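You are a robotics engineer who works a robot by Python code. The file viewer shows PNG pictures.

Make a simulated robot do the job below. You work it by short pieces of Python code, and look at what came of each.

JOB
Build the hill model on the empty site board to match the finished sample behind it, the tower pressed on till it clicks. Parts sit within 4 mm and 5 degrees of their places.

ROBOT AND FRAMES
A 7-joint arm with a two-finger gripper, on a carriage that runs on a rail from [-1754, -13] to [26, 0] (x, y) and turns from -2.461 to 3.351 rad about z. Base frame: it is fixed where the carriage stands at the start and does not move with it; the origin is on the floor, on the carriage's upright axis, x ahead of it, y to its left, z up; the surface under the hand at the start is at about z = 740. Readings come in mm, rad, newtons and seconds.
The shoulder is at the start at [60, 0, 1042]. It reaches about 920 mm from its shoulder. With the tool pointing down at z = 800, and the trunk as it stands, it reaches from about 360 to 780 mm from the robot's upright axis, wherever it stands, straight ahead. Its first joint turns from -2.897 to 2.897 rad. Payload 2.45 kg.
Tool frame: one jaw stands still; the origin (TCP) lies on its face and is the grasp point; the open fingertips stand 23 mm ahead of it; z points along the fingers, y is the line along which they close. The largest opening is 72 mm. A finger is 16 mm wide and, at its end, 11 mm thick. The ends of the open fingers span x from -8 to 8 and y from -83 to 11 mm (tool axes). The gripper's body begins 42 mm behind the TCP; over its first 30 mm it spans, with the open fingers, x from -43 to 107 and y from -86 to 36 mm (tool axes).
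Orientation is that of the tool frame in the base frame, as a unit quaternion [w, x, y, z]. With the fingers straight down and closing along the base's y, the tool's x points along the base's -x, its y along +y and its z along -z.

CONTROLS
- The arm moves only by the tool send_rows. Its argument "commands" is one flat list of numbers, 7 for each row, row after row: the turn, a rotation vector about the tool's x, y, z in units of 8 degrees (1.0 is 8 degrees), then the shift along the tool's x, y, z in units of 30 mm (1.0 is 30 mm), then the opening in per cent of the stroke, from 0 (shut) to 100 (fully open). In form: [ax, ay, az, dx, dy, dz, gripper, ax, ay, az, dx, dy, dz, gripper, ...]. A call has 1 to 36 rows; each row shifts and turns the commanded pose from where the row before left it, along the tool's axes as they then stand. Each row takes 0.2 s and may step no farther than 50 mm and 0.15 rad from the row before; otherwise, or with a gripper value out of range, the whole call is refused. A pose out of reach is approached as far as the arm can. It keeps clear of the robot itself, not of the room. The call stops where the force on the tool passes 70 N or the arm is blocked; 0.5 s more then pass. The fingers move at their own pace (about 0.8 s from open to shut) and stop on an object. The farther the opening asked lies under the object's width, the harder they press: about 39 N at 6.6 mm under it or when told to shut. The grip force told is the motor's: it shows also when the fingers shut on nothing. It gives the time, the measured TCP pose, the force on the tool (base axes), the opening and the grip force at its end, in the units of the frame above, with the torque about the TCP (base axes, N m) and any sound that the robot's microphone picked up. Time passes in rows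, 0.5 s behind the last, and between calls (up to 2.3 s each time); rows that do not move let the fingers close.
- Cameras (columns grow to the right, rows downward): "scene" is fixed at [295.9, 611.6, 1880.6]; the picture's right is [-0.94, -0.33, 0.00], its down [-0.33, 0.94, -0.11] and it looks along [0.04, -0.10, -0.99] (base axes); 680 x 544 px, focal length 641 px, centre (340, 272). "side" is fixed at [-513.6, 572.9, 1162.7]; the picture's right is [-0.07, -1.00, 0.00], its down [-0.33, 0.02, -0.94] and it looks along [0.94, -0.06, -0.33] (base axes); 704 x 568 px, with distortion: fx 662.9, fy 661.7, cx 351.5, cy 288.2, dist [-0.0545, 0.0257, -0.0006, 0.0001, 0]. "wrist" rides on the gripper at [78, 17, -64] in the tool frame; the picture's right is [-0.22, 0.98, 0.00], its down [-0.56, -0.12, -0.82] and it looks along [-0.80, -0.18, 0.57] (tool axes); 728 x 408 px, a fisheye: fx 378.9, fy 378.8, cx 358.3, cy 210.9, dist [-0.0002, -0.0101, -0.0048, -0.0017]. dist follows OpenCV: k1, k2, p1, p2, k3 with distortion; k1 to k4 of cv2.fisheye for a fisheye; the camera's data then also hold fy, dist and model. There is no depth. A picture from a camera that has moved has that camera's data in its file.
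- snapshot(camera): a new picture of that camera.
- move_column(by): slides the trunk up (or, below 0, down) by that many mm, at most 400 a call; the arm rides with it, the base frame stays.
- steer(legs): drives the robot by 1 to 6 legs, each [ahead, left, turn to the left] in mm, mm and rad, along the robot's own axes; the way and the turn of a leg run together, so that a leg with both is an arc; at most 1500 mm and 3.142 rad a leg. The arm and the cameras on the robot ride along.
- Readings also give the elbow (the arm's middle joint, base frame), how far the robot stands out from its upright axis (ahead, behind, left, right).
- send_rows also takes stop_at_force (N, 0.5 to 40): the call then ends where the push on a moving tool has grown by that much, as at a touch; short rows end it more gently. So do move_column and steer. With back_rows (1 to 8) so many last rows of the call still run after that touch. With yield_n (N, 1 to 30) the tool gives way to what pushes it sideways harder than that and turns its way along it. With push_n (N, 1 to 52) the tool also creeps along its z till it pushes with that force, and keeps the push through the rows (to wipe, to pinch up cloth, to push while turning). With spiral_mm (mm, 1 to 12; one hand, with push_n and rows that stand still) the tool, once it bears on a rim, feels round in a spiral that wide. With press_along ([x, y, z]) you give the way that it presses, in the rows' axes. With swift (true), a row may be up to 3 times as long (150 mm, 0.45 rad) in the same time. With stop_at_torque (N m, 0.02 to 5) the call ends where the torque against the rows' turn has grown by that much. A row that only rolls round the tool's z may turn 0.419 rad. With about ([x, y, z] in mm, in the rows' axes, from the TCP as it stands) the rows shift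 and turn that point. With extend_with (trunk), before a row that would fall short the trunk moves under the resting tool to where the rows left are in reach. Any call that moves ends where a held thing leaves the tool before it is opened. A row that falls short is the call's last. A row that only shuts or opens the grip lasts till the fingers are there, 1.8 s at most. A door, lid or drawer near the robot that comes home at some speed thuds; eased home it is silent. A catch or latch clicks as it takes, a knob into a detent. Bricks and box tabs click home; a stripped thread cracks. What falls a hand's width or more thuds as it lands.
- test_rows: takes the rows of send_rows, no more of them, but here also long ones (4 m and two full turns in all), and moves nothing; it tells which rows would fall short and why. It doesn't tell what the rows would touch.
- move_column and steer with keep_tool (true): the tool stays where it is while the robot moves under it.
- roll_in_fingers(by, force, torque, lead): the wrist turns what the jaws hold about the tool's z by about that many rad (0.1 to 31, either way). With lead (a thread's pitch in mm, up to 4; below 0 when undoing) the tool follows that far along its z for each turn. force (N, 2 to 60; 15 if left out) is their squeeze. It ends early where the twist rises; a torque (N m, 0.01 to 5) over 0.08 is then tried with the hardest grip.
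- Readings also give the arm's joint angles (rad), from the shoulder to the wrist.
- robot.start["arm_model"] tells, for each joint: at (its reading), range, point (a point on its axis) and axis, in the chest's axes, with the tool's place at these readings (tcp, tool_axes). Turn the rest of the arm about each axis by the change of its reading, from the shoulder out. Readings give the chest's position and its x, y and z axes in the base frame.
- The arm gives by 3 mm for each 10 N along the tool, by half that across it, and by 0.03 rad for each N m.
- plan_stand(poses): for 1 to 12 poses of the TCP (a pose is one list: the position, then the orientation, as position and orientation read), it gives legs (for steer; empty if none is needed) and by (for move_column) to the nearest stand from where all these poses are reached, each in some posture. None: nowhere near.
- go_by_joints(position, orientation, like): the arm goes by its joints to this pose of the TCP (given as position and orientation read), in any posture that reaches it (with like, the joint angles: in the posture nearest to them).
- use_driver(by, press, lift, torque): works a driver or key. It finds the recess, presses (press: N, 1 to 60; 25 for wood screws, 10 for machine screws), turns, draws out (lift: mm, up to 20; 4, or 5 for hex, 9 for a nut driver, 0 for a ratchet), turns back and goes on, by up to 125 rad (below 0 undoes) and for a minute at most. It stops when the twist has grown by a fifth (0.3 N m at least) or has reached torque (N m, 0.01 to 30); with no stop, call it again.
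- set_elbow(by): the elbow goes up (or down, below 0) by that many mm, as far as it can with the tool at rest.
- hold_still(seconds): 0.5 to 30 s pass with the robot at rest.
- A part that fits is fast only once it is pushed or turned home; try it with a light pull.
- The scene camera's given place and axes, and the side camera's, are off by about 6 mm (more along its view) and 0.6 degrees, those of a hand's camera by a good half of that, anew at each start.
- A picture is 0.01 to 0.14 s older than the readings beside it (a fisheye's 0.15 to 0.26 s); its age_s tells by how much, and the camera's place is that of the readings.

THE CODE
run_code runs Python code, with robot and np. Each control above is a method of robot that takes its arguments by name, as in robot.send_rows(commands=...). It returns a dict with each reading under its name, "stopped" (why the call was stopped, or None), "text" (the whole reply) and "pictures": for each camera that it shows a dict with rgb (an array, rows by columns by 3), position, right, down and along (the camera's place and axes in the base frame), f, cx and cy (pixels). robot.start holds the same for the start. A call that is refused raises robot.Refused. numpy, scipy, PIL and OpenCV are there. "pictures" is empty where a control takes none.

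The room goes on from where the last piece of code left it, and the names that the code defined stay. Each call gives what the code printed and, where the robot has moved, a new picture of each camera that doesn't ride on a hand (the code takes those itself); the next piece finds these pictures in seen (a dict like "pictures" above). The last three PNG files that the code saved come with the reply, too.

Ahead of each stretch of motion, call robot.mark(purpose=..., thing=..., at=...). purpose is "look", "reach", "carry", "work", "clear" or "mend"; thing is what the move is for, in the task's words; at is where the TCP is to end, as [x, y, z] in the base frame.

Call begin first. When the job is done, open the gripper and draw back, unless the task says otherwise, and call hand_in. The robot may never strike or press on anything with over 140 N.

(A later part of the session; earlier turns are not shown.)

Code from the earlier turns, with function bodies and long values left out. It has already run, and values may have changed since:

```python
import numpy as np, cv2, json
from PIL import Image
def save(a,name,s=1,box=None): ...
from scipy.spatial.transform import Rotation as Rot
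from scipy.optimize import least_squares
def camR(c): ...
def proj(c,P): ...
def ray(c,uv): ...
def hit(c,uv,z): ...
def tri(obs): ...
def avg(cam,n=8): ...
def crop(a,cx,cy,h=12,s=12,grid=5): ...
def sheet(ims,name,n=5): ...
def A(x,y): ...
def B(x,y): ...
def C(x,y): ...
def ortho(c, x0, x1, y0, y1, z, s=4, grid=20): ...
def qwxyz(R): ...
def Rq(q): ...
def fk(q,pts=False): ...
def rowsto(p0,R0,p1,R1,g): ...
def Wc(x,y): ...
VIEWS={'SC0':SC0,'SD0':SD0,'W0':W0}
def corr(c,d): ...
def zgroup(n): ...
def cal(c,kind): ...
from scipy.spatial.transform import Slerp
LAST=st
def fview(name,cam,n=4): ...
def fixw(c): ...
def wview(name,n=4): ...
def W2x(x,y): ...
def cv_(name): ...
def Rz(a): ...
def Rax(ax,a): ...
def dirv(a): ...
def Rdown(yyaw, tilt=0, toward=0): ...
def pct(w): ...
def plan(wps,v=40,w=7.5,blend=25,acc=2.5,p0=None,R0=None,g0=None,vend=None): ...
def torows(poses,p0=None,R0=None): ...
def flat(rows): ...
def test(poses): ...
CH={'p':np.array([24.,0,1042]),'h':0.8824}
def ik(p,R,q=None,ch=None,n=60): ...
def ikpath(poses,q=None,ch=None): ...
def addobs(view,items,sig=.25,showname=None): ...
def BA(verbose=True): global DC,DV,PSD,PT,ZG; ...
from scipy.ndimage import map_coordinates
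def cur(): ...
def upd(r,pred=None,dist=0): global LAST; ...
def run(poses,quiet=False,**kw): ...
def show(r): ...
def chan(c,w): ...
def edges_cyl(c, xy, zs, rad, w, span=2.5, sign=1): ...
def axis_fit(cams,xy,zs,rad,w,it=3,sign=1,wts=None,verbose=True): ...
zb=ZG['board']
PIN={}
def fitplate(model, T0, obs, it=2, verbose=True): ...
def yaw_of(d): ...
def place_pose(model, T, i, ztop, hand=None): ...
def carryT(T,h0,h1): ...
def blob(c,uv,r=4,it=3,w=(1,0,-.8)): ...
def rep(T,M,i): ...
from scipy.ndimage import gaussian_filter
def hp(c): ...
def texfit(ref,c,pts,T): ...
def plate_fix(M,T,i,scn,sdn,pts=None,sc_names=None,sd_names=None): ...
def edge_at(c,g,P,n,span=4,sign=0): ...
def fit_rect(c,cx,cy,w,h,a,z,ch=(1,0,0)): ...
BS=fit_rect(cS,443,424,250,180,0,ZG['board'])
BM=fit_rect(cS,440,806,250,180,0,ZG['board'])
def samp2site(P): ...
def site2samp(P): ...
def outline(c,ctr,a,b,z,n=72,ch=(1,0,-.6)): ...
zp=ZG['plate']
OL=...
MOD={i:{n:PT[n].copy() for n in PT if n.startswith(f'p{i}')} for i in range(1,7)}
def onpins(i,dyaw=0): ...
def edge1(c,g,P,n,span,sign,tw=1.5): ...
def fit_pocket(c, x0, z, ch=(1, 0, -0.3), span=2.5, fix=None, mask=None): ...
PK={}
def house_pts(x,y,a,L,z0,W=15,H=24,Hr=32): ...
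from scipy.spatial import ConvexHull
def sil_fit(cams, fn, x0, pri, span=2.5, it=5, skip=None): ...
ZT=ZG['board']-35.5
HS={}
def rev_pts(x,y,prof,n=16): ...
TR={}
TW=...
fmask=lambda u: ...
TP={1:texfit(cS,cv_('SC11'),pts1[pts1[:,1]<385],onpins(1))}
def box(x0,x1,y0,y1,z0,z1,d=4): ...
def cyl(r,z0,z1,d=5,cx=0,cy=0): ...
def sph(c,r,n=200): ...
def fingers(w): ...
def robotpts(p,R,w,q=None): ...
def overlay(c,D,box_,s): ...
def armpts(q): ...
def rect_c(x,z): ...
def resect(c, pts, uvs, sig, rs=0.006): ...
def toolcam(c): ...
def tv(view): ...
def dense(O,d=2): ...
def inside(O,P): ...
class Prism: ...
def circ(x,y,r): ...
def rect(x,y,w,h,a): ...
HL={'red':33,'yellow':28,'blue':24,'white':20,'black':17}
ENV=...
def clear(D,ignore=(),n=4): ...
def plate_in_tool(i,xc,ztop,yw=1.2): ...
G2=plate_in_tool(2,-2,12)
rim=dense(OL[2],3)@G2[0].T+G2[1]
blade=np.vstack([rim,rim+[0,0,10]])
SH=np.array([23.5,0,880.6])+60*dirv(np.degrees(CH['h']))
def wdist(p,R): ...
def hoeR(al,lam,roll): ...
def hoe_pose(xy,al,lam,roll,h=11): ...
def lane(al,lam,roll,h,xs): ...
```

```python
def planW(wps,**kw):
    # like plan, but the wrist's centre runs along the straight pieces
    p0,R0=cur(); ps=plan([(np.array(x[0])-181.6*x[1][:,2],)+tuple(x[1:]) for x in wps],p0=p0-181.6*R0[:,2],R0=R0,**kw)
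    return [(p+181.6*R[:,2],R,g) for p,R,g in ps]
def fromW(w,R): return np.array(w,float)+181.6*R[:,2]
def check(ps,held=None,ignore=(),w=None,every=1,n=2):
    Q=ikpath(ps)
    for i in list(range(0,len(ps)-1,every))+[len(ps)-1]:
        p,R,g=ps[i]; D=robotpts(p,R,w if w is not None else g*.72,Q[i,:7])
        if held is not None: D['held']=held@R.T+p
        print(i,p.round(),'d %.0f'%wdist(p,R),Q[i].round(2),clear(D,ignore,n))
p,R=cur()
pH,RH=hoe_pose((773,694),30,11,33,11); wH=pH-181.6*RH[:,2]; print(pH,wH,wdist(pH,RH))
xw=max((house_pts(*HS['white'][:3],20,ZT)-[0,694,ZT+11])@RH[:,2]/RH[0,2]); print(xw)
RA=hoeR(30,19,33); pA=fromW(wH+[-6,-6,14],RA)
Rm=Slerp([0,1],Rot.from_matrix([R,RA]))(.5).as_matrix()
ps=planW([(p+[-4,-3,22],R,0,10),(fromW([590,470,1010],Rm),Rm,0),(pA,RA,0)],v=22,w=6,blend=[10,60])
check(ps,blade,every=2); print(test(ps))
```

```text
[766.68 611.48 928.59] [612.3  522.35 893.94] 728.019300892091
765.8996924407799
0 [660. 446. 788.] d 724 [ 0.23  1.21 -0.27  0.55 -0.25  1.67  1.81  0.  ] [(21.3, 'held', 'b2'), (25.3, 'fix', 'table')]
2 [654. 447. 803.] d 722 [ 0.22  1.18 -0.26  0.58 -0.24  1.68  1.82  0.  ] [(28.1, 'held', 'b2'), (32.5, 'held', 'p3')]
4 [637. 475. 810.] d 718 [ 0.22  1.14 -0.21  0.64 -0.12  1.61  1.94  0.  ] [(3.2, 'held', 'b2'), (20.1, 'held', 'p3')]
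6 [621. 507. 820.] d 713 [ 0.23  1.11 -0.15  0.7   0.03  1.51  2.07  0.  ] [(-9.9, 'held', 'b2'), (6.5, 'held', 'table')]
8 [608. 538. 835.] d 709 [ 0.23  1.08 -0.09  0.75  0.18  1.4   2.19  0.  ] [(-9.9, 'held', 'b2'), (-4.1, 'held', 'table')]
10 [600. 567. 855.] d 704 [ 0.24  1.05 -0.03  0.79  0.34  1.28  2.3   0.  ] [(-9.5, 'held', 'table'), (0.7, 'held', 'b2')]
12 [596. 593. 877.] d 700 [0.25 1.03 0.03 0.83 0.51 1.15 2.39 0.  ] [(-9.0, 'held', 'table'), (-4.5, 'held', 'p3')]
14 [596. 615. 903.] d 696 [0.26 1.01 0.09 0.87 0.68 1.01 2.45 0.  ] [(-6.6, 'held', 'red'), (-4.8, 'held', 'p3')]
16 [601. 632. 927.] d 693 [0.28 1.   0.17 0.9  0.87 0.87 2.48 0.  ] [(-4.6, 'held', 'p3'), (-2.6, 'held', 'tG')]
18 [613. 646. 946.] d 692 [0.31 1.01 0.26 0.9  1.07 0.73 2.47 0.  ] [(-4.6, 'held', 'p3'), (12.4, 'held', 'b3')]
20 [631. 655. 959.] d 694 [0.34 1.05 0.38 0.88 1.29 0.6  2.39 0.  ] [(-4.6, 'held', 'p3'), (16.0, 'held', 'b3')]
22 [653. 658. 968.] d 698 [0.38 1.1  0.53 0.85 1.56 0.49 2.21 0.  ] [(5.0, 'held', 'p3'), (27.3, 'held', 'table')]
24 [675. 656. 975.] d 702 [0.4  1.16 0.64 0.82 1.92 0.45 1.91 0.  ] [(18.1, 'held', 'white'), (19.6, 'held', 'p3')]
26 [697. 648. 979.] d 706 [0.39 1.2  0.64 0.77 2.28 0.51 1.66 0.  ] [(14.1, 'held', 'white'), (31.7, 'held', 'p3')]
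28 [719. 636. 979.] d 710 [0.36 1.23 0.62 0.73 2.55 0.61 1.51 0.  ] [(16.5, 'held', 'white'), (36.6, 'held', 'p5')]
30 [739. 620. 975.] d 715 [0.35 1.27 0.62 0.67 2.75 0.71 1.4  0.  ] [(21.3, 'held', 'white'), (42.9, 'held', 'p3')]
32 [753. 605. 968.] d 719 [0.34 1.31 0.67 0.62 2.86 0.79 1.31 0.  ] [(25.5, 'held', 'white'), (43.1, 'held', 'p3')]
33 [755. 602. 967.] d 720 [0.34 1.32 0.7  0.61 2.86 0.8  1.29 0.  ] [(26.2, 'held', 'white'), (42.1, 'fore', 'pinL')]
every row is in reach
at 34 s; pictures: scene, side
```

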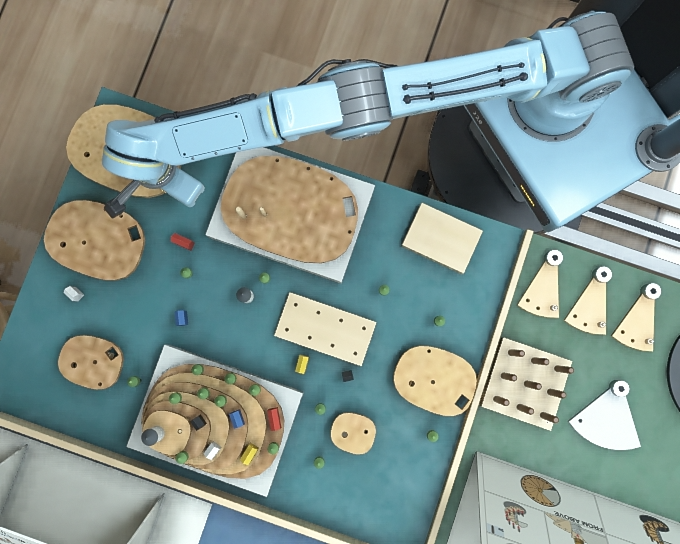

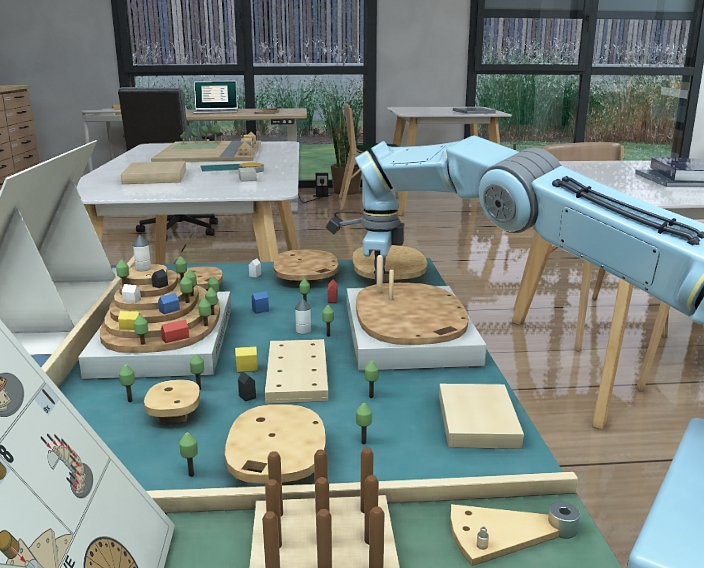

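```python
def fkW(q):
    t,R=fk(q); Rc=Rz(np.degrees(CH['h'])); return Rc@t+CH['p'],Rc@R
qn=np.array(LAST['joint angles']); qA,e=ik(pA,RA,np.array([.15,1.3,0,.55,-2.7,.6,1.3]),n=200); qH,e2=ik(pH,RH,qA,n=200); print(qA,e,qH,e2)
def swing(q_a,q_b,w_a,w_b,bump,fr=(.2,.4,.6,.8)):
    out=[]
    for f in fr:
        Rm=fkW(q_a+(q_b-q_a)*f)[1]; out.append((fromW(w_a+(w_b-w_a)*f+np.array(bump)*np.sin(np.pi*f),Rm),Rm,0))
    return out
p,R=cur(); p1=p+[-8,-6,32]
wps=[(p1,R,0,10)]+swing(qn,qA,p1-181.6*R[:,2],pA-181.6*RA[:,2],[-15,-12,25])+[(pA,RA,0)]
ps=planW(wps,v=22,w=6,blend=[12,40,40,40,40])
check(ps,blade,every=3); print(len(ps),test(ps))
```

```text
[ 0.08  1.28 -0.34  0.61 -2.86  0.72  1.83] 8.582599372504756e-05 [ 0.11  1.35 -0.28  0.48 -2.72  0.52  1.75] 1.3827652021395834e-05
0 [659. 445. 788.] d 724 [ 0.23  1.21 -0.27  0.56 -0.25  1.67  1.81  0.  ] [(20.9, 'held', 'b2'), (25.3, 'fix', 'table')]
3 [655. 438. 812.] d 719 [ 0.22  1.15 -0.28  0.62 -0.27  1.66  1.8   0.  ] [(35.8, 'held', 'b2'), (43.9, 'held', 'p3')]
6 [679. 407. 820.] d 715 [ 0.17  1.13 -0.38  0.68 -0.39  1.55  1.77  0.  ] [(34.4, 'held', 'b2'), (39.7, 'fix', 'b2')]
9 [706. 380. 840.] d 710 [ 0.12  1.12 -0.49  0.74 -0.53  1.41  1.77  0.  ] []
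12 [732. 365. 869.] d 706 [ 0.06  1.13 -0.6   0.77 -0.66  1.27  1.77  0.  ] []
15 [753. 364. 904.] d 703 [ 0.01  1.15 -0.72  0.8  -0.79  1.12  1.79  0.  ] []
18 [770. 377. 937.] d 702 [-0.03  1.18 -0.83  0.82 -0.93  0.98  1.82  0.  ] []
21 [780. 403. 968.] d 702 [-0.07  1.22 -0.96  0.82 -1.07  0.83  1.87  0.  ] []
24 [784. 439. 989.] d 703 [-0.1   1.29 -1.09  0.8  -1.21  0.69  1.94  0.  ] []
27 [781. 483. 999.] d 706 [-0.13  1.36 -1.25  0.77 -1.37  0.56  2.05  0.  ] []
30 [774. 529. 997.] d 711 [-0.13  1.45 -1.43  0.73 -1.56  0.44  2.21  0.  ] [(37.4, 'fore', 'pinL')]
33 [763. 575. 982.] d 716 [-0.12  1.53 -1.62  0.66 -1.81  0.36  2.43  0.  ] [(16.6, 'fore', 'pinL'), (28.3, 'fore', 'pinS')]
36 [755. 602. 967.] d 720 [-0.1   1.57 -1.72  0.61 -2.04  0.33  2.61  0.  ] [(5.4, 'fore', 'pinL'), (16.2, 'fore', 'pinS')]
37 every row is in reach
at 34 s; pictures: scene, side
```

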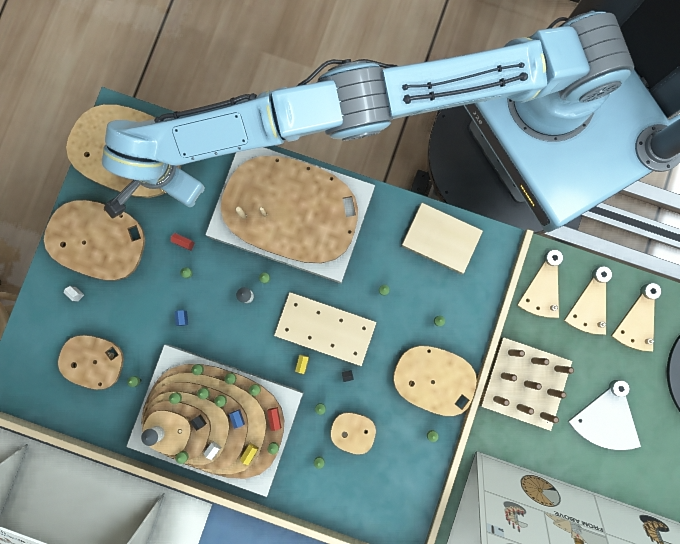

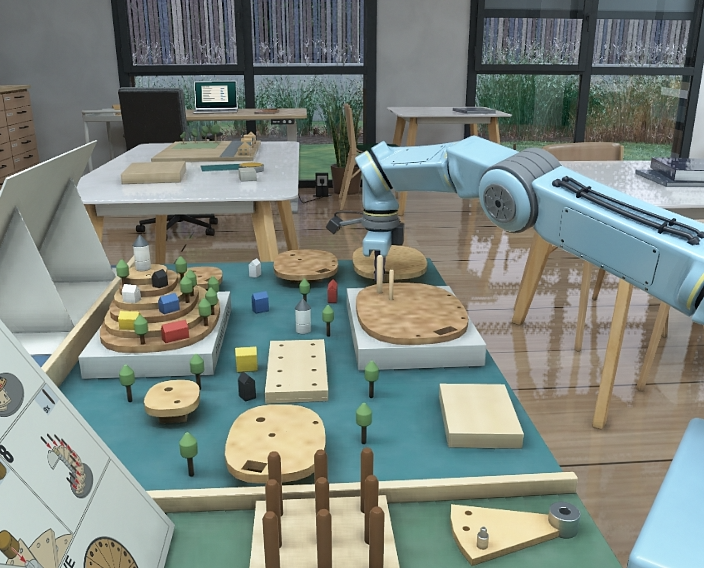

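```python
def ik_fix3(p,R,q,q3):
    Rc=Rz(np.degrees(CH['h'])); pc=Rc.T@(np.array(p)-CH['p']); Rr=Rc.T@R
    def f(x):
        t,Rt=fk(np.insert(x,2,q3)); return np.concatenate([(pc-t)/300,Rot.from_matrix(Rr@Rt.T).as_rotvec()])
    s=least_squares(f,np.delete(q,2)); return np.insert(s.x,2,q3),s.cost
p,R=cur(); p1=p+[-22,-14,75]; q1,_=ik(p1,R); print(q1,wdist(p1,R))
RA=hoeR(30,15,33); pA=fromW(wH+[-10,-9,50],RA); print(pA,wdist(pA,RA),(blade@RA.T+pA)[:,2].min())
for seed in ([.15,1.3,0,.55,-2.7,.6,1.3],[.15,1.3,0,.55,-.3,-.6,-1.8]):
    qA,c_=ik_fix3(pA,RA,np.array(seed),-.15); print('branch',qA,c_)
    for f in np.linspace(0,1,9):
        q=q1+(qA-q1)*f; pp,RR=fkW(q); D=robotpts(pp,RR,5,q); D['held']=blade@RR.T+pp
        print('  ',pp.round(),'dev %.0f'%np.linalg.norm(pp-(p1+(pA-p1)*f)),'low %.0f'%D['held'][:,2].min(),clear(D,n=2))
```

```text
[ 0.2   1.04 -0.28  0.71 -0.27  1.68  1.79] 711.9451430910927
[754.21 601.05 990.94] 717.248190498515 817.0891815433504
branch [ 0.13  1.2  -0.15  0.65 -2.9   0.64  1.73] 6.804651041524403e-20
   [639. 433. 857.] dev 0 low 835 []
   [682. 397. 858.] dev 66 low 831 []
   [725. 377. 880.] dev 114 low 849 []
   [760. 378. 915.] dev 142 low 882 []
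   [784. 400. 954.] dev 149 low 914 []
   [794. 441. 987.] dev 136 low 931 []
   [ 790.  494. 1006.] dev 104 low 912 []
   [ 776.  550. 1008.] dev 58 low 870 []
   [754. 601. 991.] dev 0 low 817 [(42.5, 'held', 'white')]
branch [ 0.13  1.2  -0.15  0.65  0.57 -0.64 -1.09] 2.00619130081233e-20
   [639. 433. 857.] dev 0 low 835 []
   [668. 463. 849.] dev 30 low 826 []
   [696. 496. 850.] dev 53 low 826 []
   [719. 529. 860.] dev 68 low 834 []
   [738. 559. 879.] dev 74 low 845 []
   [751. 582. 903.] dev 71 low 850 []
   [759. 597. 932.] dev 57 low 830 []
   [760. 603. 962.] dev 33 low 814 [(44.0, 'held', 'white')]
   [754. 601. 991.] dev 0 low 817 [(42.5, 'held', 'white')]
at 34 s; pictures: none, as the robot has not moved
```

```python
robot.mark(purpose='carry',thing='second plate, held as a rake to draw the white house into reach',at=[float(x) for x in pA])
p,R=cur(); r=run(plan([(p+[-3,-2,14],R,0,8),(p1,R,0)],v=18,blend=8)); W14=wview('W14')
r=upd(robot.go_by_joints(position=[float(x) for x in pA],orientation=qwxyz(RA),like=[float(x) for x in qA])); show(r); print(np.array(r['position'])-pA)
W15=wview('W15'); SD15=fview('SD15','side'); SC15=fview('SC15','scene')
p,R=cur(); D={'held':blade@R.T+p}
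Image.fromarray(np.hstack([overlay(cv_('SC15'),D,(0,180,200,400),3),overlay(cv_('SD15'),D,(180,110,380,330),3)])).save('a.png'); save(W15['rgb'],'b.png')
```

```text
t 35.9 p [638.7 432.5 857.3] z_ax [0.002, -0.003, -1.0] y_yaw -13.23 F [0.6, 0.3, -0.7] T [0.03, 0.09, -0.01] w 5.0 g 37.5 stop None
   q [0.202, 1.051, -0.286, 0.7, -0.269, 1.698, 1.778] chest z 880.6 {}
   rows 8 err [-0.03 -0.22  0.45] [-0.1   0.02  0.05]
Traceback (most recent call last):
  File "code40", line 4, in <module>
    r=upd(robot.go_by_joints(position=[float(x) for x in pA],orientation=qwxyz(RA),like=[float(x) for x in qA])); show(r); print(np.array(r['position'])-pA)
          ~~~~~~~~~~~~~~~~~~^^^^^^^^^^^^^^^^^^^^^^^^^^^^^^^^^^^^^^^^^^^^^^^^^^^^^^^^^^^^^^^^^^^^^^^^^^^^^^^^^^^
Refused: it found no way there; nothing moved
at 36 s; pictures: scene, side
```

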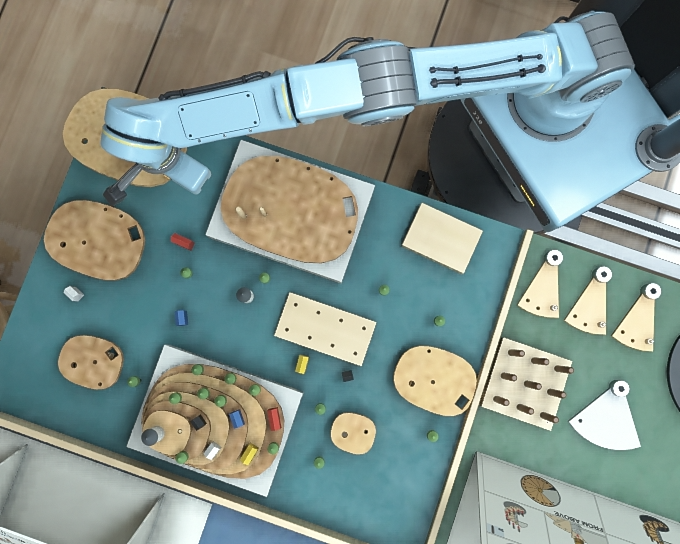

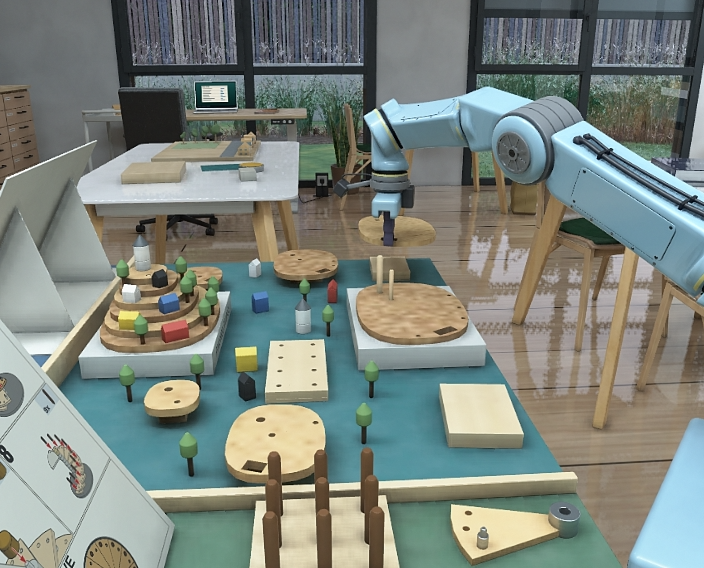

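```python
q1=np.array(LAST['joint angles']); p,R=cur()
def jpath(qa,qb,n,early=.72,lift=0):
    out=[]; u=np.linspace(0,1,400); sm=lambda x:(lambda y:y*y*(3-2*y))(np.clip(x,0,1)); Q=[]
    for f in u:
        q=qa+(qb-qa)*f; g=np.clip(f/early,0,1); g=g*(2-g) if early<1 else g
        q[4]=qa[4]+(qb[4]-qa[4])*g; q[6]=qa[6]+(qb[6]-qa[6])*g; Q.append(q)
    return Q
def retime(PR,g=0,v=35,w=7.8,acc=3):
    c=np.array([max(np.linalg.norm(a[0]-b[0])/v,np.degrees(Rot.from_matrix(a[1].T@b[1]).magnitude())/w) for a,b in zip(PR[:-1],PR[1:])]); S=np.append(0,np.cumsum(c))
    vv=np.minimum(1,np.sqrt(.015+2*np.minimum(S,S[-1]-S)/acc)); T=np.append(0,np.cumsum(c/((vv[1:]+vv[:-1])/2))); N=int(np.ceil(T[-1])); out=[]
    for x in np.interp(np.arange(1,N+1)*T[-1]/N,T,np.arange(len(PR))):
        i=min(int(x),len(PR)-2); f=x-i; out.append((PR[i][0]*(1-f)+PR[i+1][0]*f,Slerp([0,1],Rot.from_matrix([PR[i][1],PR[i+1][1]]))(f).as_matrix(),g))
    return out
def anchored(Q,a,b):
    PR=[fkW(q) for q in Q]; d0=a[0]-PR[0][0]; d1=b[0]-PR[-1][0]; r0=Rot.from_matrix(a[1]@PR[0][1].T).as_rotvec(); r1=Rot.from_matrix(b[1]@PR[-1][1].T).as_rotvec()
    return [(P+d0*(1-f)+d1*f,Rot.from_rotvec(r0*(1-f)+r1*f).as_matrix()@R_) for (P,R_),f in zip(PR,np.linspace(0,1,len(PR)))]
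RA=hoeR(30,15,33); pA=fromW(wH+[-10,-9,50],RA); qA,_=ik_fix3(pA,RA,qA,-.28); print(qA)
ps=retime(anchored(jpath(q1,qA,0,.85),(p,R),(pA,RA)),w=8.2,acc=2.5); print(len(ps)); check(ps,blade,every=3); print(test(ps))
```

```text
[ 0.09  1.21 -0.28  0.65  0.61 -0.62 -1.02]
31
0 [640. 435. 856.] d 712 [ 0.2   1.04 -0.27  0.71 -0.26  1.67  1.75  0.  ] []
3 [647. 455. 853.] d 712 [ 0.23  1.05 -0.17  0.71 -0.25  1.54  1.46  0.  ] []
6 [658. 478. 851.] d 713 [ 0.26  1.05 -0.06  0.71 -0.24  1.39  1.14  0.  ] []
9 [670. 501. 851.] d 713 [ 0.28  1.06  0.04  0.7  -0.24  1.22  0.83  0.  ] []
12 [684. 524. 855.] d 713 [ 0.3   1.08  0.14  0.7  -0.26  1.04  0.52  0.  ] []
15 [701. 546. 862.] d 714 [ 0.32  1.1   0.23  0.69 -0.29  0.84  0.23  0.  ] []
18 [720. 565. 874.] d 714 [ 0.32  1.12  0.28  0.69 -0.36  0.62 -0.01  0.  ] []
21 [740. 580. 892.] d 715 [ 0.3   1.13  0.25  0.68 -0.45  0.37 -0.14  0.  ] [(37.7, 'held', 'p3')]
24 [758. 589. 920.] d 716 [ 0.18  1.15 -0.1   0.67 -0.52  0.08  0.02  0.  ] [(13.9, 'held', 'p3'), (35.0, 'held', 'b3')]
27 [765. 596. 960.] d 717 [-0.08  1.34 -1.14  0.66  0.06 -0.21  0.29  0.  ] [(13.3, 'held', 'white'), (24.2, 'held', 'p3')]
30 [754. 601. 991.] d 717 [-0.11  1.57 -1.87  0.65  0.78 -0.2   0.18  0.  ] [(29.3, 'fore', 'pinL'), (36.6, 'fore', 'pinS')]
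every row is in reach
at 36 s; pictures: scene, side
```

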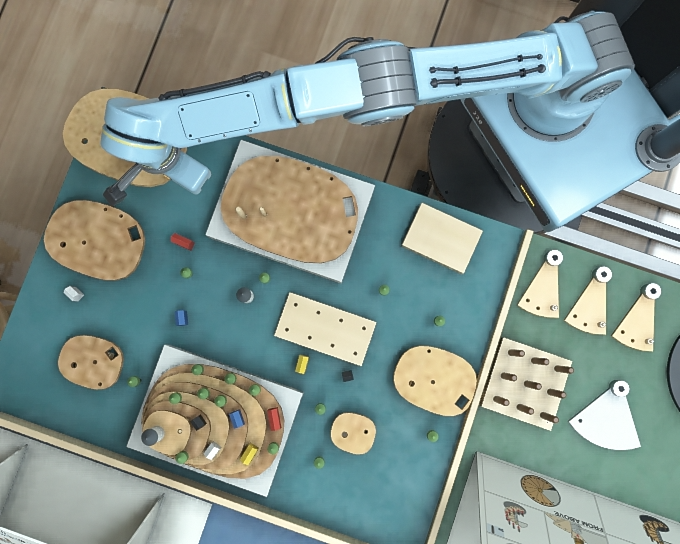

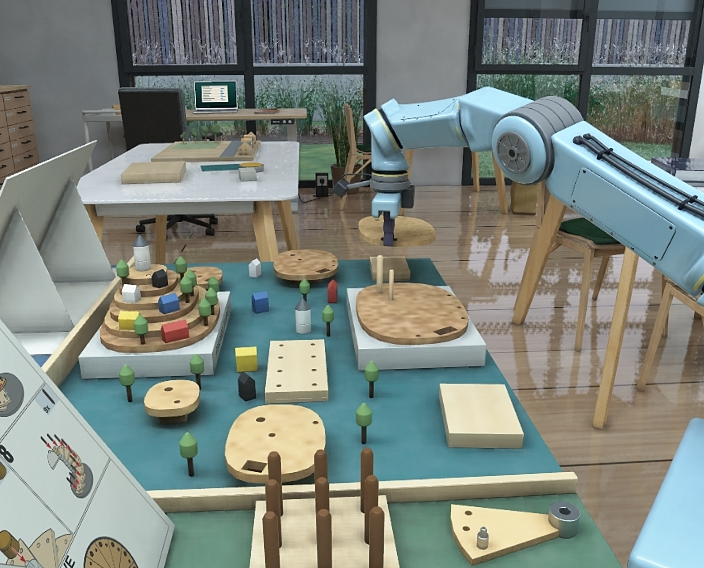

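```python
RA=hoeR(30,12,33); pA=fromW([572,486,965],RA); qA,c_=ik_fix3(pA,RA,qA,-.2); print(qA,c_,wdist(pA,RA))
ok=True
for f in np.linspace(0,1,9):
    q=q1+(qA-q1)*f; pp,RR=fkW(q); D=robotpts(pp,RR,5,q); D['held']=blade@RR.T+pp; cl=clear(D,n=1); ok&=(not cl or cl[0][0]>20); print(pp.round(),'low %.0f'%D['held'][:,2].min(),cl)
if ok:
    try:
        r=upd(robot.go_by_joints(position=[float(x) for x in pA],orientation=qwxyz(RA),like=[float(x) for x in qA])); show(r); print(np.array(r['position'])-pA)
    except robot.Refused as e: print('refused',e)
```

```text
[ 0.09  1.01 -0.2   1.    0.53 -0.75 -0.94] 9.429062091838199e-18 678.9091631299943
[639. 434. 856.] low 834 []
[666. 457. 850.] low 827 []
[690. 484. 853.] low 829 []
[711. 511. 864.] low 838 []
[727. 536. 884.] low 849 []
[737. 556. 909.] low 856 []
[740. 569. 939.] low 838 []
[737. 575. 971.] low 823 []
[ 726.  575. 1003.] low 826 []
refused it found no way there; nothing moved
at 36 s; pictures: scene, side
```

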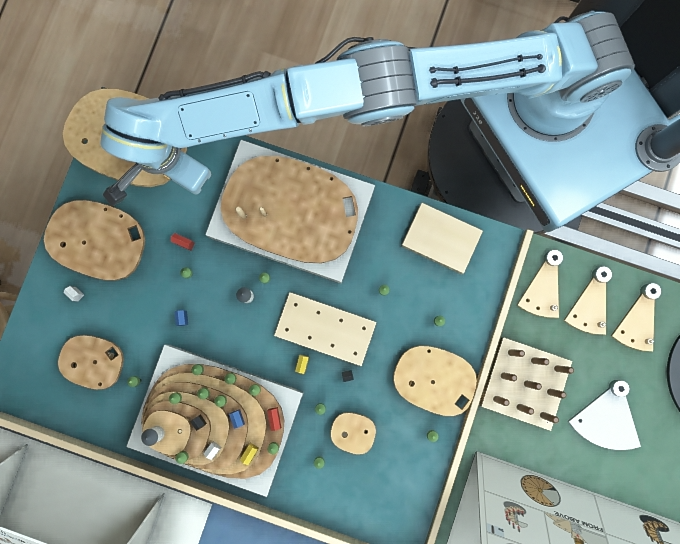

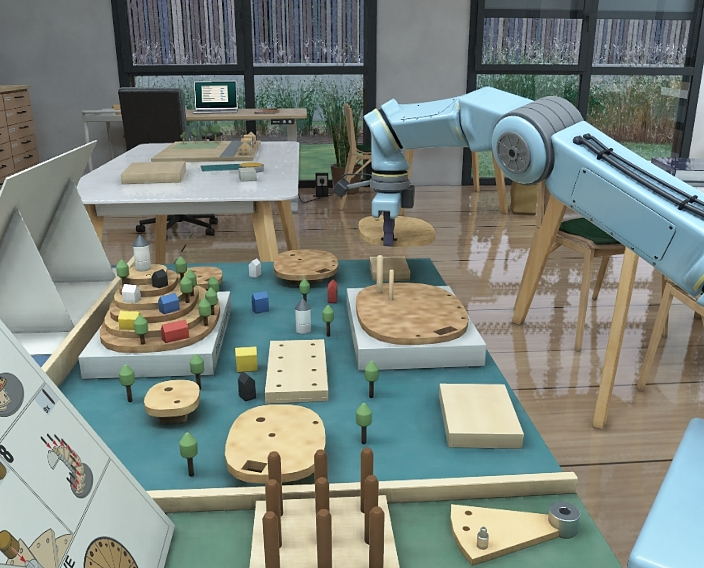

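```python
RA=hoeR(30,12,33); pA=fromW([578,492,985],RA); qA,c_=ik_fix3(pA,RA,qA,-.1); print(qA,wdist(pA,RA))
p,R=cur(); Qs=jpath(q1,qA,0,.62); k=[i for i,q in enumerate(Qs) if q[5]<.62][0]
for i,q in enumerate(Qs): q[1]-=.10*np.sin(np.pi*min(1,i/400))
PR=anchored(Qs,(p,R),(pA,RA)); ps=retime(PR[:k],w=8.2,acc=2.5); print(len(ps)); check(ps,blade,every=4); tt=test(ps); print(tt)
if tt.startswith('every'): r=run(ps)
```

```text
[ 0.13  1.02 -0.1   0.92  0.52 -0.68 -1.07] 690.0479727700259
23
0 [639. 435. 858.] d 712 [ 0.2   1.04 -0.27  0.71 -0.26  1.67  1.75  0.  ] []
4 [643. 459. 868.] d 711 [ 0.24  1.02 -0.13  0.73 -0.25  1.53  1.33  0.  ] []
8 [650. 486. 884.] d 710 [ 0.29  0.99  0.03  0.74 -0.24  1.36  0.88  0.  ] []
12 [660. 512. 906.] d 708 [ 0.33  0.98  0.18  0.75 -0.25  1.16  0.43  0.  ] []
16 [673. 536. 933.] d 707 [ 0.37  0.96  0.32  0.77 -0.28  0.94  0.01  0.  ] []
20 [693. 556. 966.] d 704 [ 0.39  0.96  0.41  0.8  -0.35  0.66 -0.33  0.  ] []
22 [700. 560. 975.] d 703 [ 0.39  0.95  0.42  0.8  -0.38  0.57 -0.39  0.  ] []
every row is in reach
t 40.8 p [699.9 560.1 974.7] z_ax [0.539, 0.607, -0.584] y_yaw 142.51 F [0.3, 0.6, -0.2] T [-0.09, -0.02, 0.02] w 5.0 g 37.6 stop None
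   q [0.394, 0.958, 0.429, 0.799, -0.407, 0.571, -0.379] chest z 882.5 {}
   rows 23 err [-0.06  0.45  0.06] [ 0.    0.01 -0.3 ]
at 41 s; pictures: scene, side
```

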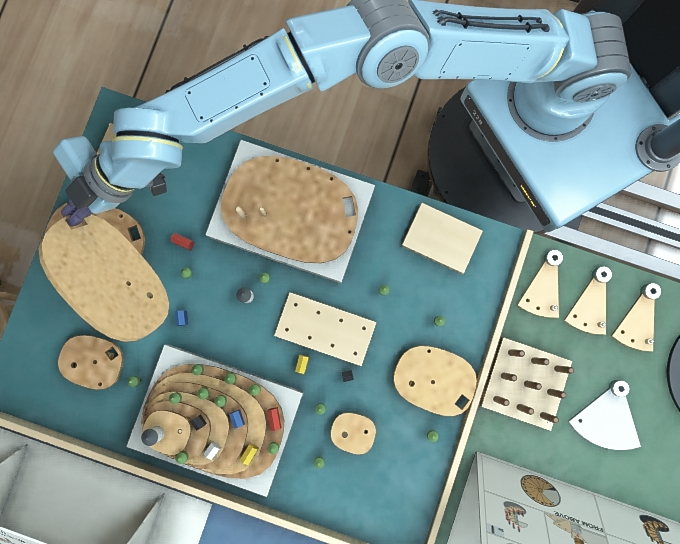

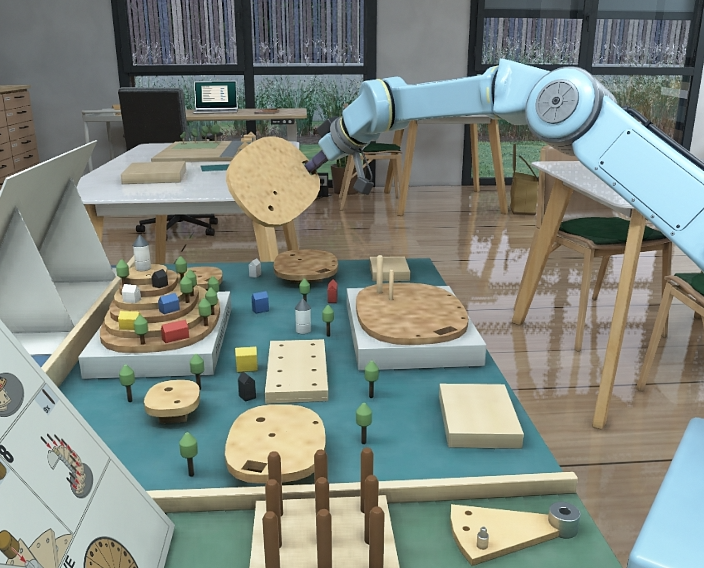

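```python
def azp(R): return yaw_of(R[:,2]),np.degrees(np.arcsin(R[2,2]))
p,R=cur(); qn=np.array(LAST['joint angles']); al0,la0=azp(R); ro0=np.degrees((Rot.from_matrix(hoeR(al0,la0,0).T@R)).as_rotvec()[2]); print(al0,la0,ro0,p-181.6*R[:,2])
RB=hoeR(30,12,33); pB=fromW(wH+[-3,-3,45],RB); print(wdist(pB,RB),(blade@RB.T+pB)[:,2].min())
def stage2(alm,rom,lam=-10,wz=1010):
    Rm=hoeR(alm,lam,rom); return planW([(fromW([598,485,wz],Rm),Rm,0),(pB,RB,0)],v=16,w=5,blend=20)
import itertools
for alm,rom in itertools.product((25,32,39,46,53),(25,45,65)):
    ps=stage2(alm,rom); Q=ikpath(ps); D=robotpts(pH,RH,5,ik(pH,RH,Q[-1,:7])[0])
    print(alm,rom,len(ps),Q[-1].round(2),'maxdq %.2f'%np.abs(np.diff(Q[:,:7],axis=0)).max(),'min|q6| %.2f'%np.abs(Q[:,5]).min(),clear(D,n=1))
```

```text
48.56055437401262 -35.71020607224293 82.9334477973726 [ 602.35  449.27 1080.66]
726.0132542199448 799.9945258996272
25 25 19 [-0.04  1.59 -2.03  0.52  0.57 -0.08  0.48  0.  ] maxdq 0.26 min|q6| 0.03 [(-0.9, 'fore', 'pinL')]
25 45 16 [-0.03  1.6  -2.06  0.52  0.5  -0.08  0.57  0.  ] maxdq 0.27 min|q6| 0.02 [(-0.7, 'fore', 'pinL')]
25 65 17 [-0.03  1.6  -2.07  0.52  0.45 -0.08  0.65  0.  ] maxdq 0.23 min|q6| 0.00 [(-1.0, 'fore', 'pinS')]
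32 25 19 [-0.05  1.55 -1.81  0.52  0.88 -0.13 -0.03  0.  ] maxdq 0.30 min|q6| 0.02 [(-1.5, 'fore', 'pinL')]
32 45 16 [-0.05  1.56 -1.89  0.52  0.81 -0.11  0.12  0.  ] maxdq 0.27 min|q6| 0.01 [(-2.4, 'fore', 'pinL')]
32 65 17 [-0.05  1.57 -1.94  0.52  0.74 -0.1   0.23  0.  ] maxdq 0.21 min|q6| 0.01 [(-1.9, 'fore', 'pinL')]
39 25 19 [-0.05  1.43 -1.31  0.52  0.96 -0.27 -0.54  0.  ] maxdq 0.32 min|q6| 0.02 [(4.4, 'fore', 'pinL')]
39 45 16 [-0.06  1.46 -1.46  0.52  0.98 -0.23 -0.42  0.  ] maxdq 0.29 min|q6| 0.03 [(0.4, 'fore', 'pinL')]
39 65 17 [-0.06  1.49 -1.58  0.52  0.97 -0.19 -0.32  0.  ] maxdq 0.21 min|q6| 0.04 [(-2.3, 'fore', 'pinL')]
46 25 20 [ 0.01  1.33 -0.79  0.52  0.84 -0.39 -0.87  0.  ] maxdq 0.28 min|q6| 0.02 [(17.4, 'fore', 'pinL')]
46 45 17 [-0.02  1.35 -0.94  0.52  0.88 -0.36 -0.78  0.  ] maxdq 0.27 min|q6| 0.01 [(14.3, 'fore', 'pinL')]
46 65 17 [-0.03  1.38 -1.06  0.52  0.91 -0.33 -0.7   0.  ] maxdq 0.20 min|q6| 0.04 [(11.0, 'fore', 'pinL')]
53 25 22 [ 0.09  1.28 -0.35  0.52  0.69 -0.48 -1.1   0.  ] maxdq 0.23 min|q6| 0.02 [(23.3, 'fore', 'pinL')]
53 45 19 [ 0.06  1.29 -0.51  0.52  0.75 -0.45 -1.02  0.  ] maxdq 0.22 min|q6| 0.03 [(21.5, 'fore', 'pinL')]
53 65 18 [ 0.03  1.31 -0.65  0.52  0.79 -0.42 -0.95  0.  ] maxdq 0.17 min|q6| 0.03 [(19.6, 'fore', 'pinL')]
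at 41 s; pictures: none, as the robot has not moved
```

```python
ps=stage2(56,35); check(ps,blade,every=3); tt=test(ps); print(tt)
if tt.startswith('every'):
    r=run(ps); W15=wview('W15'); SD15=fview('SD15','side'); SC15=fview('SC15','scene')
    p,R=cur(); D={'held':blade@R.T+p}
    Image.fromarray(np.hstack([overlay(cv_('SC15'),D,(0,180,200,400),3),overlay(cv_('SD15'),D,(180,110,380,330),3)])).save('a.png'); save(W15['rgb'],'b.png')
```

```text
0 [701. 562. 975.] d 703 [ 0.39  0.96  0.43  0.8  -0.41  0.55 -0.39  0.  ] []
3 [707. 577. 975.] d 703 [ 0.4   0.99  0.47  0.81 -0.45  0.4  -0.5   0.  ] []
6 [709. 595. 977.] d 703 [ 0.4   1.02  0.54  0.81 -0.51  0.25 -0.63  0.  ] []
9 [706. 615. 978.] d 704 [ 0.42  1.07  0.64  0.8  -0.59  0.12 -0.79  0.  ] []
12 [704. 631. 978.] d 706 [ 0.42  1.12  0.72  0.78 -0.67 -0.01 -0.91  0.  ] [(42.2, 'held', 'p3')]
15 [732. 627. 977.] d 713 [ 0.23  1.13  0.14  0.7  -0.18 -0.28 -0.81  0.  ] [(30.1, 'held', 'white'), (34.1, 'held', 'p3')]
18 [757. 614. 977.] d 723 [ 0.12  1.23 -0.23  0.58  0.47 -0.44 -1.02  0.  ] [(22.4, 'held', 'white'), (39.3, 'held', 'p3')]
20 [763. 608. 977.] d 726 [ 0.11  1.27 -0.28  0.52  0.67 -0.49 -1.14  0.  ] [(25.6, 'held', 'white'), (41.6, 'held', 'p3')]
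every row is in reach
t 45.6 p [763.  608.3 977.9] z_ax [0.847, 0.489, 0.208] y_yaw 102.06 F [-0.1, 0.8, -0.8] T [-0.05, -0.02, 0.02] w 4.7 g 36.8 stop None
   q [0.119, 1.274, -0.229, 0.504, 0.658, -0.492, -1.182] chest z 882.5 {}
   rows 21 err [-0.13  0.14  1.21] [-0.15 -0.12 -0.06]
at 46 s; pictures: scene, side, a.png, b.png
```

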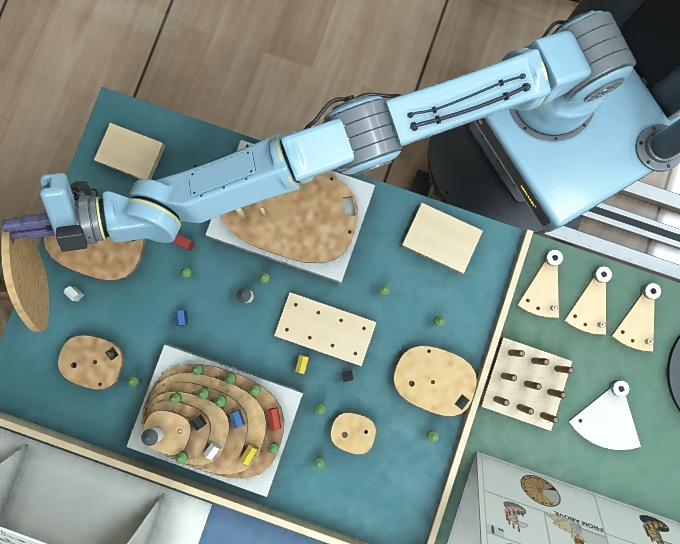

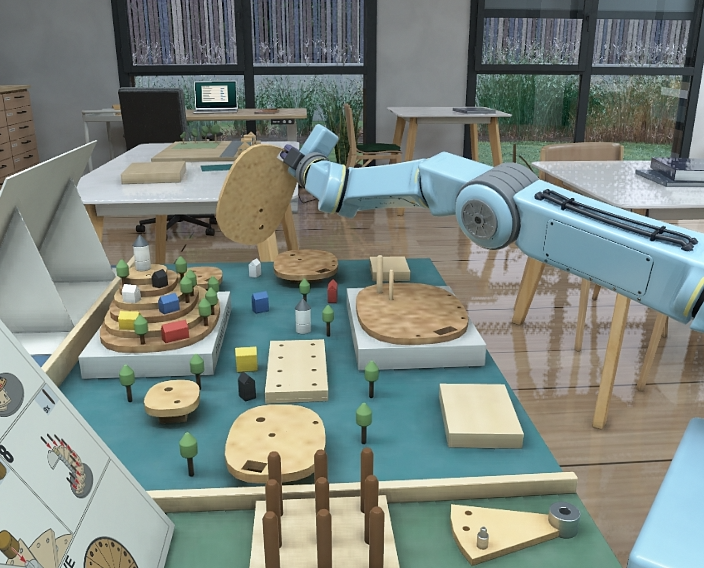

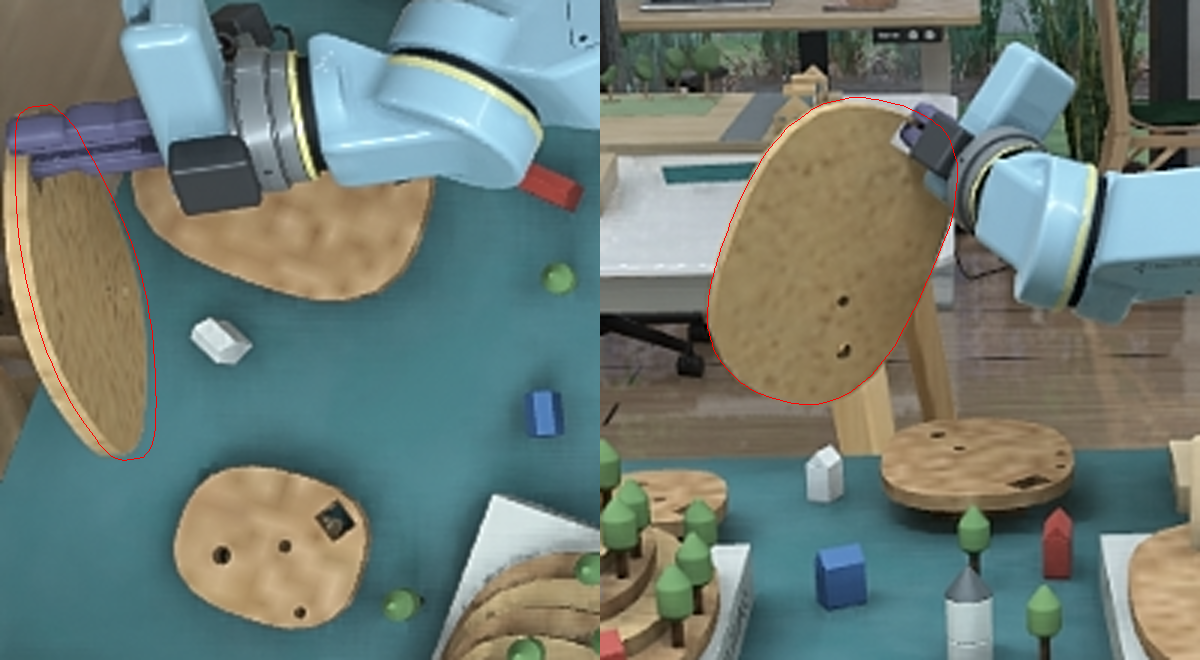

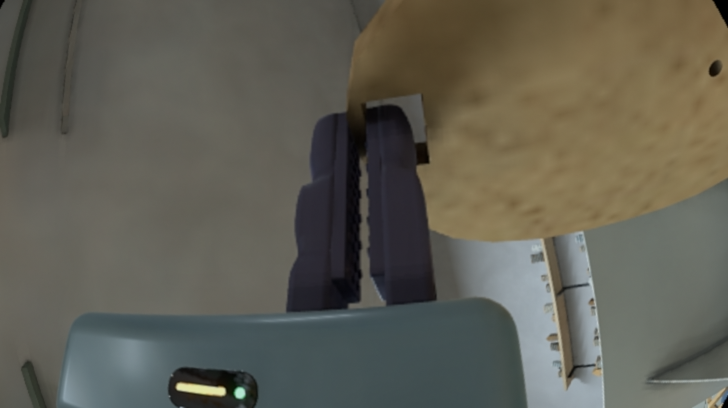

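```python
W16=wview('W16')
def inhand(view,i,T0,holes=(),rimpts=True,it=4,verbose=True,mask=None):
    # plate pose in the tool frame from the wrist picture: pocket edges, holes and the rim
    c=tv(view); g=c['rgb'].astype(float); R,t=T0; pc=rect_c(PK[i],zp); fm=mask or (lambda u:(u[1]>103 and 300<u[0]<425) or u[1]>290 or u[0]>722 or u[1]<4 or u[0]<4)
    for k in range(it):
        Mz=[]; sp_=(9,5,3,3,2,2)[k]
        E=[(pc[a]+(pc[b]-pc[a])*f,pc[b]-pc[a],1) for a,b in((0,1),(1,2),(2,3),(3,0)) for f in np.linspace(.12,.88,7)]
        for P,d,wt in E:
            u=proj(c,R@P+t)[0]
            if fm(u): continue
            tt=proj(c,R@(P+d*.02)+t)[0]-u; n=np.array([tt[1],-tt[0]])/np.linalg.norm(tt); s=np.arange(-sp_,sp_+.01,.1); U=u+s[:,None]*n
            pr=np.stack([gaussian_filter(map_coordinates(g[...,j],[U[:,1],U[:,0]],order=1,mode='nearest'),4) for j in range(3)],1); gg=np.linalg.norm(np.gradient(pr,axis=0),axis=1); w=np.clip(gg-.7*gg.max(),0,None)
            Mz.append((P,n,u+n*(w*s).sum()/w.sum(),wt))
        for nme,uv in holes: Mz+=[(MOD[i][nme],np.array(e),np.array(uv),2) for e in((1.,0),(0,1.))]
        c0=np.array([0,0,15.])
        def TT(x): dR=Rot.from_rotvec(x[3:]).as_matrix(); return dR@R,dR@(t-c0)+c0+x[:3]
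        def f(x):
            Rn,tn=TT(x); uv=proj(c,np.array([m[0] for m in Mz])@Rn.T+tn); wall=Rn@(pc[0]+pc[3])/2+tn
            return np.concatenate([[(v-m[2])@m[1]*m[3]/.5 for v,m in zip(uv,Mz)],x[:3]/10,x[3:]/.05,[(wall[1]-1.2)/.4]])
        s=least_squares(f,np.zeros(6),loss='soft_l1'); R,t=TT(s.x)
    if verbose: print(view,'wall centre',R@(pc[0]+pc[3])/2+t,'rot',np.degrees(Rot.from_matrix(R@Rdown(PK[i][4])).as_rotvec()),'rms %.2f'%(np.sqrt((s.fun[:-7]**2).mean())*.5))
    return R,t
for v,T0,u in (('W13',G2,(716,80)),('W14',G2,(716,80)),('W15',plate_in_tool(2,-2,17),(715,68)),('W16',plate_in_tool(2,-2,17),(715,68))):
    Gn=inhand(v,2,T0,[('p2S',blob(VIEWS[v],u,11))]); print('   ',blob(VIEWS[v],u,11))
sheet([cv2.resize(VIEWS[v]['rgb'][60:200,300:460],None,fx=3,fy=3,interpolation=cv2.INTER_CUBIC) for v in('W13','W14','W15')],'a.png',3)
```

```text
W13 wall centre [ 2.98  1.33 12.01] rot [ 0.23 -0.33  1.33] rms 0.31
    [716.35  80.08]
W14 wall centre [ 6.83  1.29 20.45] rot [-1.9   1.53  1.7 ] rms 0.61
    [713.45  66.82]
W15 wall centre [ 2.6   1.23 14.56] rot [ 0.1  0.1 -0.5] rms 0.31
    [714.76  68.07]
W16 wall centre [ 2.52  1.23 14.67] rot [ 0.04  0.09 -0.55] rms 0.32
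    [714.76  68.06]
at 46 s; pictures: a.png
```

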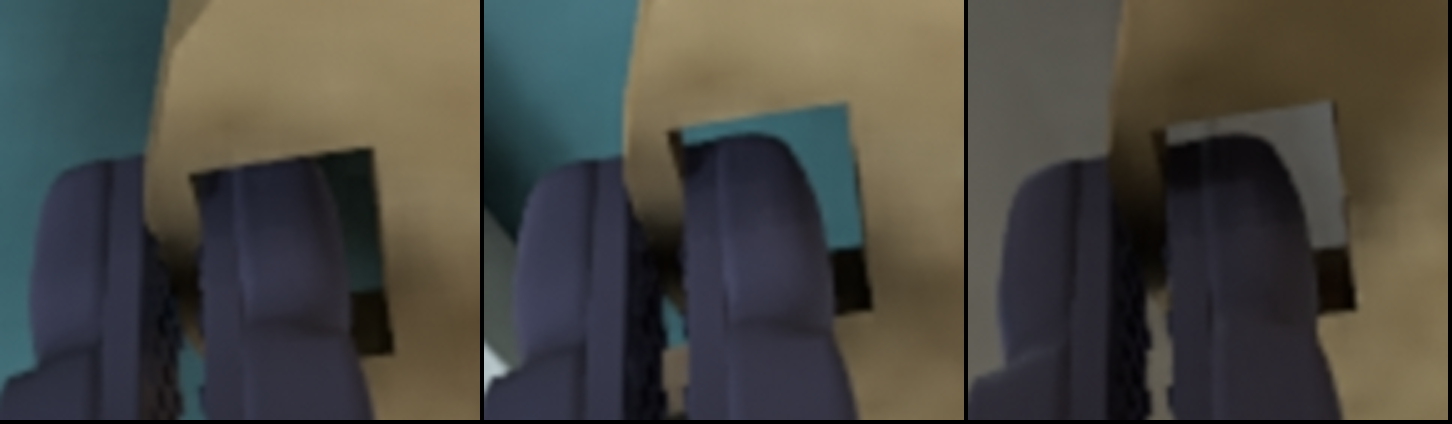

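```python
def slab(i,step=1): O=OL[i][::step]; return np.vstack([O,O-[0,0,10]])
def fitslab(i,T,views,holes=(),skip=None,pri=(6,6,6,.03,.03,.03),span=4):
    R,t=T; S=slab(i); c0=(S@R.T+t).mean(0)
    def TT(x): dR=Rot.from_rotvec(x[3:]).as_matrix(); return dR@R,dR@(t-c0)+c0+x[:3]
    def fn(x): Rn,tn=TT(x); return S@Rn.T+tn
    x=sil_fit([cv_(v) for v in views],fn,np.zeros(6),np.array(pri),span=span,it=6,skip=skip); print('  shift',x[:3],np.degrees(x[3:])); return TT(x)
def handmask(views,w=5,grow=3):
    H=[]
    for v in views:
        c=cv_(v); D=robotpts(c['tp'],c['tR'],w); H.append([ConvexHull(proj(c,P)).equations for P in D.values()])
    return lambda ci,u:any((e[:,:2]@u+e[:,2]).max()<grow for e in H[ci])
G2=plate_in_tool(2,.5,15.5); p,R=cur(); T2=(R@G2[0],R@G2[1]+p)
T2f=fitslab(2,T2,['SC15','SD15'],skip=handmask(['SC15','SD15']))
for n in 'LS':
    P=T2f[0]@MOD[2]['p2'+n]+T2f[1]; print(n,proj(cv_('SD15'),P),blob(SD15,proj(cv_('SD15'),P)[0],4))
B=slab(2)@T2f[0].T+T2f[1]; print('low',B[B[:,2].argmin()],'predicted',(slab(2)@T2[0].T+T2[1])[B[:,2].argmin()])
Image.fromarray(np.hstack([overlay(cv_('SC15'),{'h':B},(0,200,120,350),4),overlay(cv_('SD15'),{'h':B},(200,130,330,280),4)])).save('a.png')
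```

```text
shift [ 2.23  0.64 -1.12] [-1.05  0.59 -2.01]
L [[260.98 226.62]] [261.21 227.15]
S [[260.74 209.93]] [260.69 209.96]
low [778.19 690.69 798.22] predicted [776.46 692.23 799.72]
at 46 s; pictures: a.png
```

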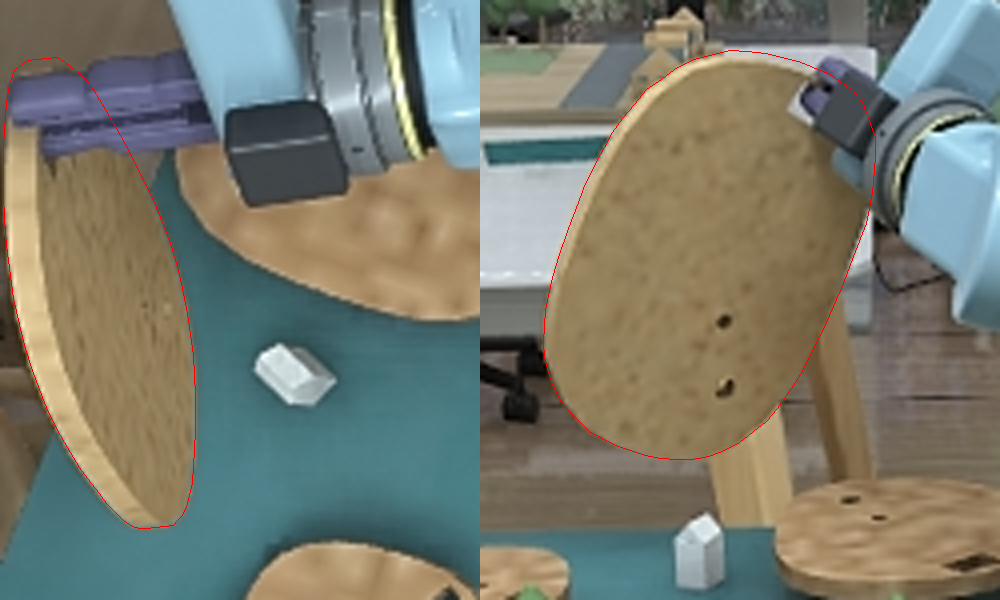

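```python
def set_inhand(i,T):
    global rim,blade,GH
    p,R=cur(); GH=(R.T@T[0],R.T@(T[1]-p)); rim=dense(OL[i],3)@GH[0].T+GH[1]; blade=np.vstack([rim,rim-10*GH[0][:,2]])
set_inhand(2,T2f); print(GH[0][:,2])
for lam in (4,6,8):
    R=hoeR(30,lam,33); nf=-(R@GH[0][:,2]); xw=max((house_pts(*HS['white'][:3],20,ZT)-[0,696,ZT+8])@nf/nf[0]); pp,_=hoe_pose((xw+6,696),30,lam,33,8); print(lam,nf,xw,wdist(pp,R),(pp-181.6*R[:,2]))
print(lane(31,1,35,10,(760,745,730,715,700,685,670)))
wp=[hoe_pose((774,696),30,9,33,40)+(0,12),hoe_pose((773,696),30,8,33,8)+(0,8),hoe_pose((742,697),31,2,34,8)+(0,3.5)]
ps=plan(wp,v=12,w=1,blend=[8,3]); check(ps,blade,('white',),every=4); print(len(ps),test(ps))
```

```text
[-0.04  0.   -1.  ]
4 [0.88 0.47 0.05] 763.0158782496612 742.7646992605522 [619.22 535.44 919.99]
6 [0.88 0.47 0.09] 763.6526501449181 737.1315309948999 [614.77 532.5  912.56]
8 [0.88 0.47 0.12] 764.2934975659151 731.823450034344 [610.56 529.7  904.93]
[(13.6, np.float64(702.0)), (8.2, np.float64(698.0)), (5.4, np.float64(694.0)), (3.7, np.float64(692.0)), (3.2, np.float64(690.0)), (3.3, np.float64(688.0)), (4.6, np.float64(686.0))]
0 [764. 609. 975.] d 727 [ 0.12  1.27 -0.23  0.5   0.66 -0.49 -1.19  0.  ] [(38.3, 'held', 'p3')]
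4 [768. 618. 955.] d 733 [ 0.13  1.37 -0.24  0.32  0.86 -0.35 -1.44  0.  ] [(23.5, 'held', 'p3'), (33.7, 'held', 'table')]
8 [768. 620. 931.] d 733 [ 0.13  1.4  -0.24  0.32  0.85 -0.36 -1.43  0.  ] [(7.3, 'held', 'p3'), (8.0, 'held', 'table')]
12 [761. 625. 932.] d 730 [ 0.11  1.34 -0.24  0.42  0.85 -0.32 -1.43  0.  ] [(6.3, 'held', 'p3'), (7.8, 'held', 'table')]
14 [757. 628. 932.] d 729 [ 0.1   1.32 -0.24  0.45  0.88 -0.29 -1.46  0.  ] [(6.4, 'held', 'p3'), (7.2, 'held', 'p5')]
15 every row is in reach
at 46 s; pictures: scene, side
```

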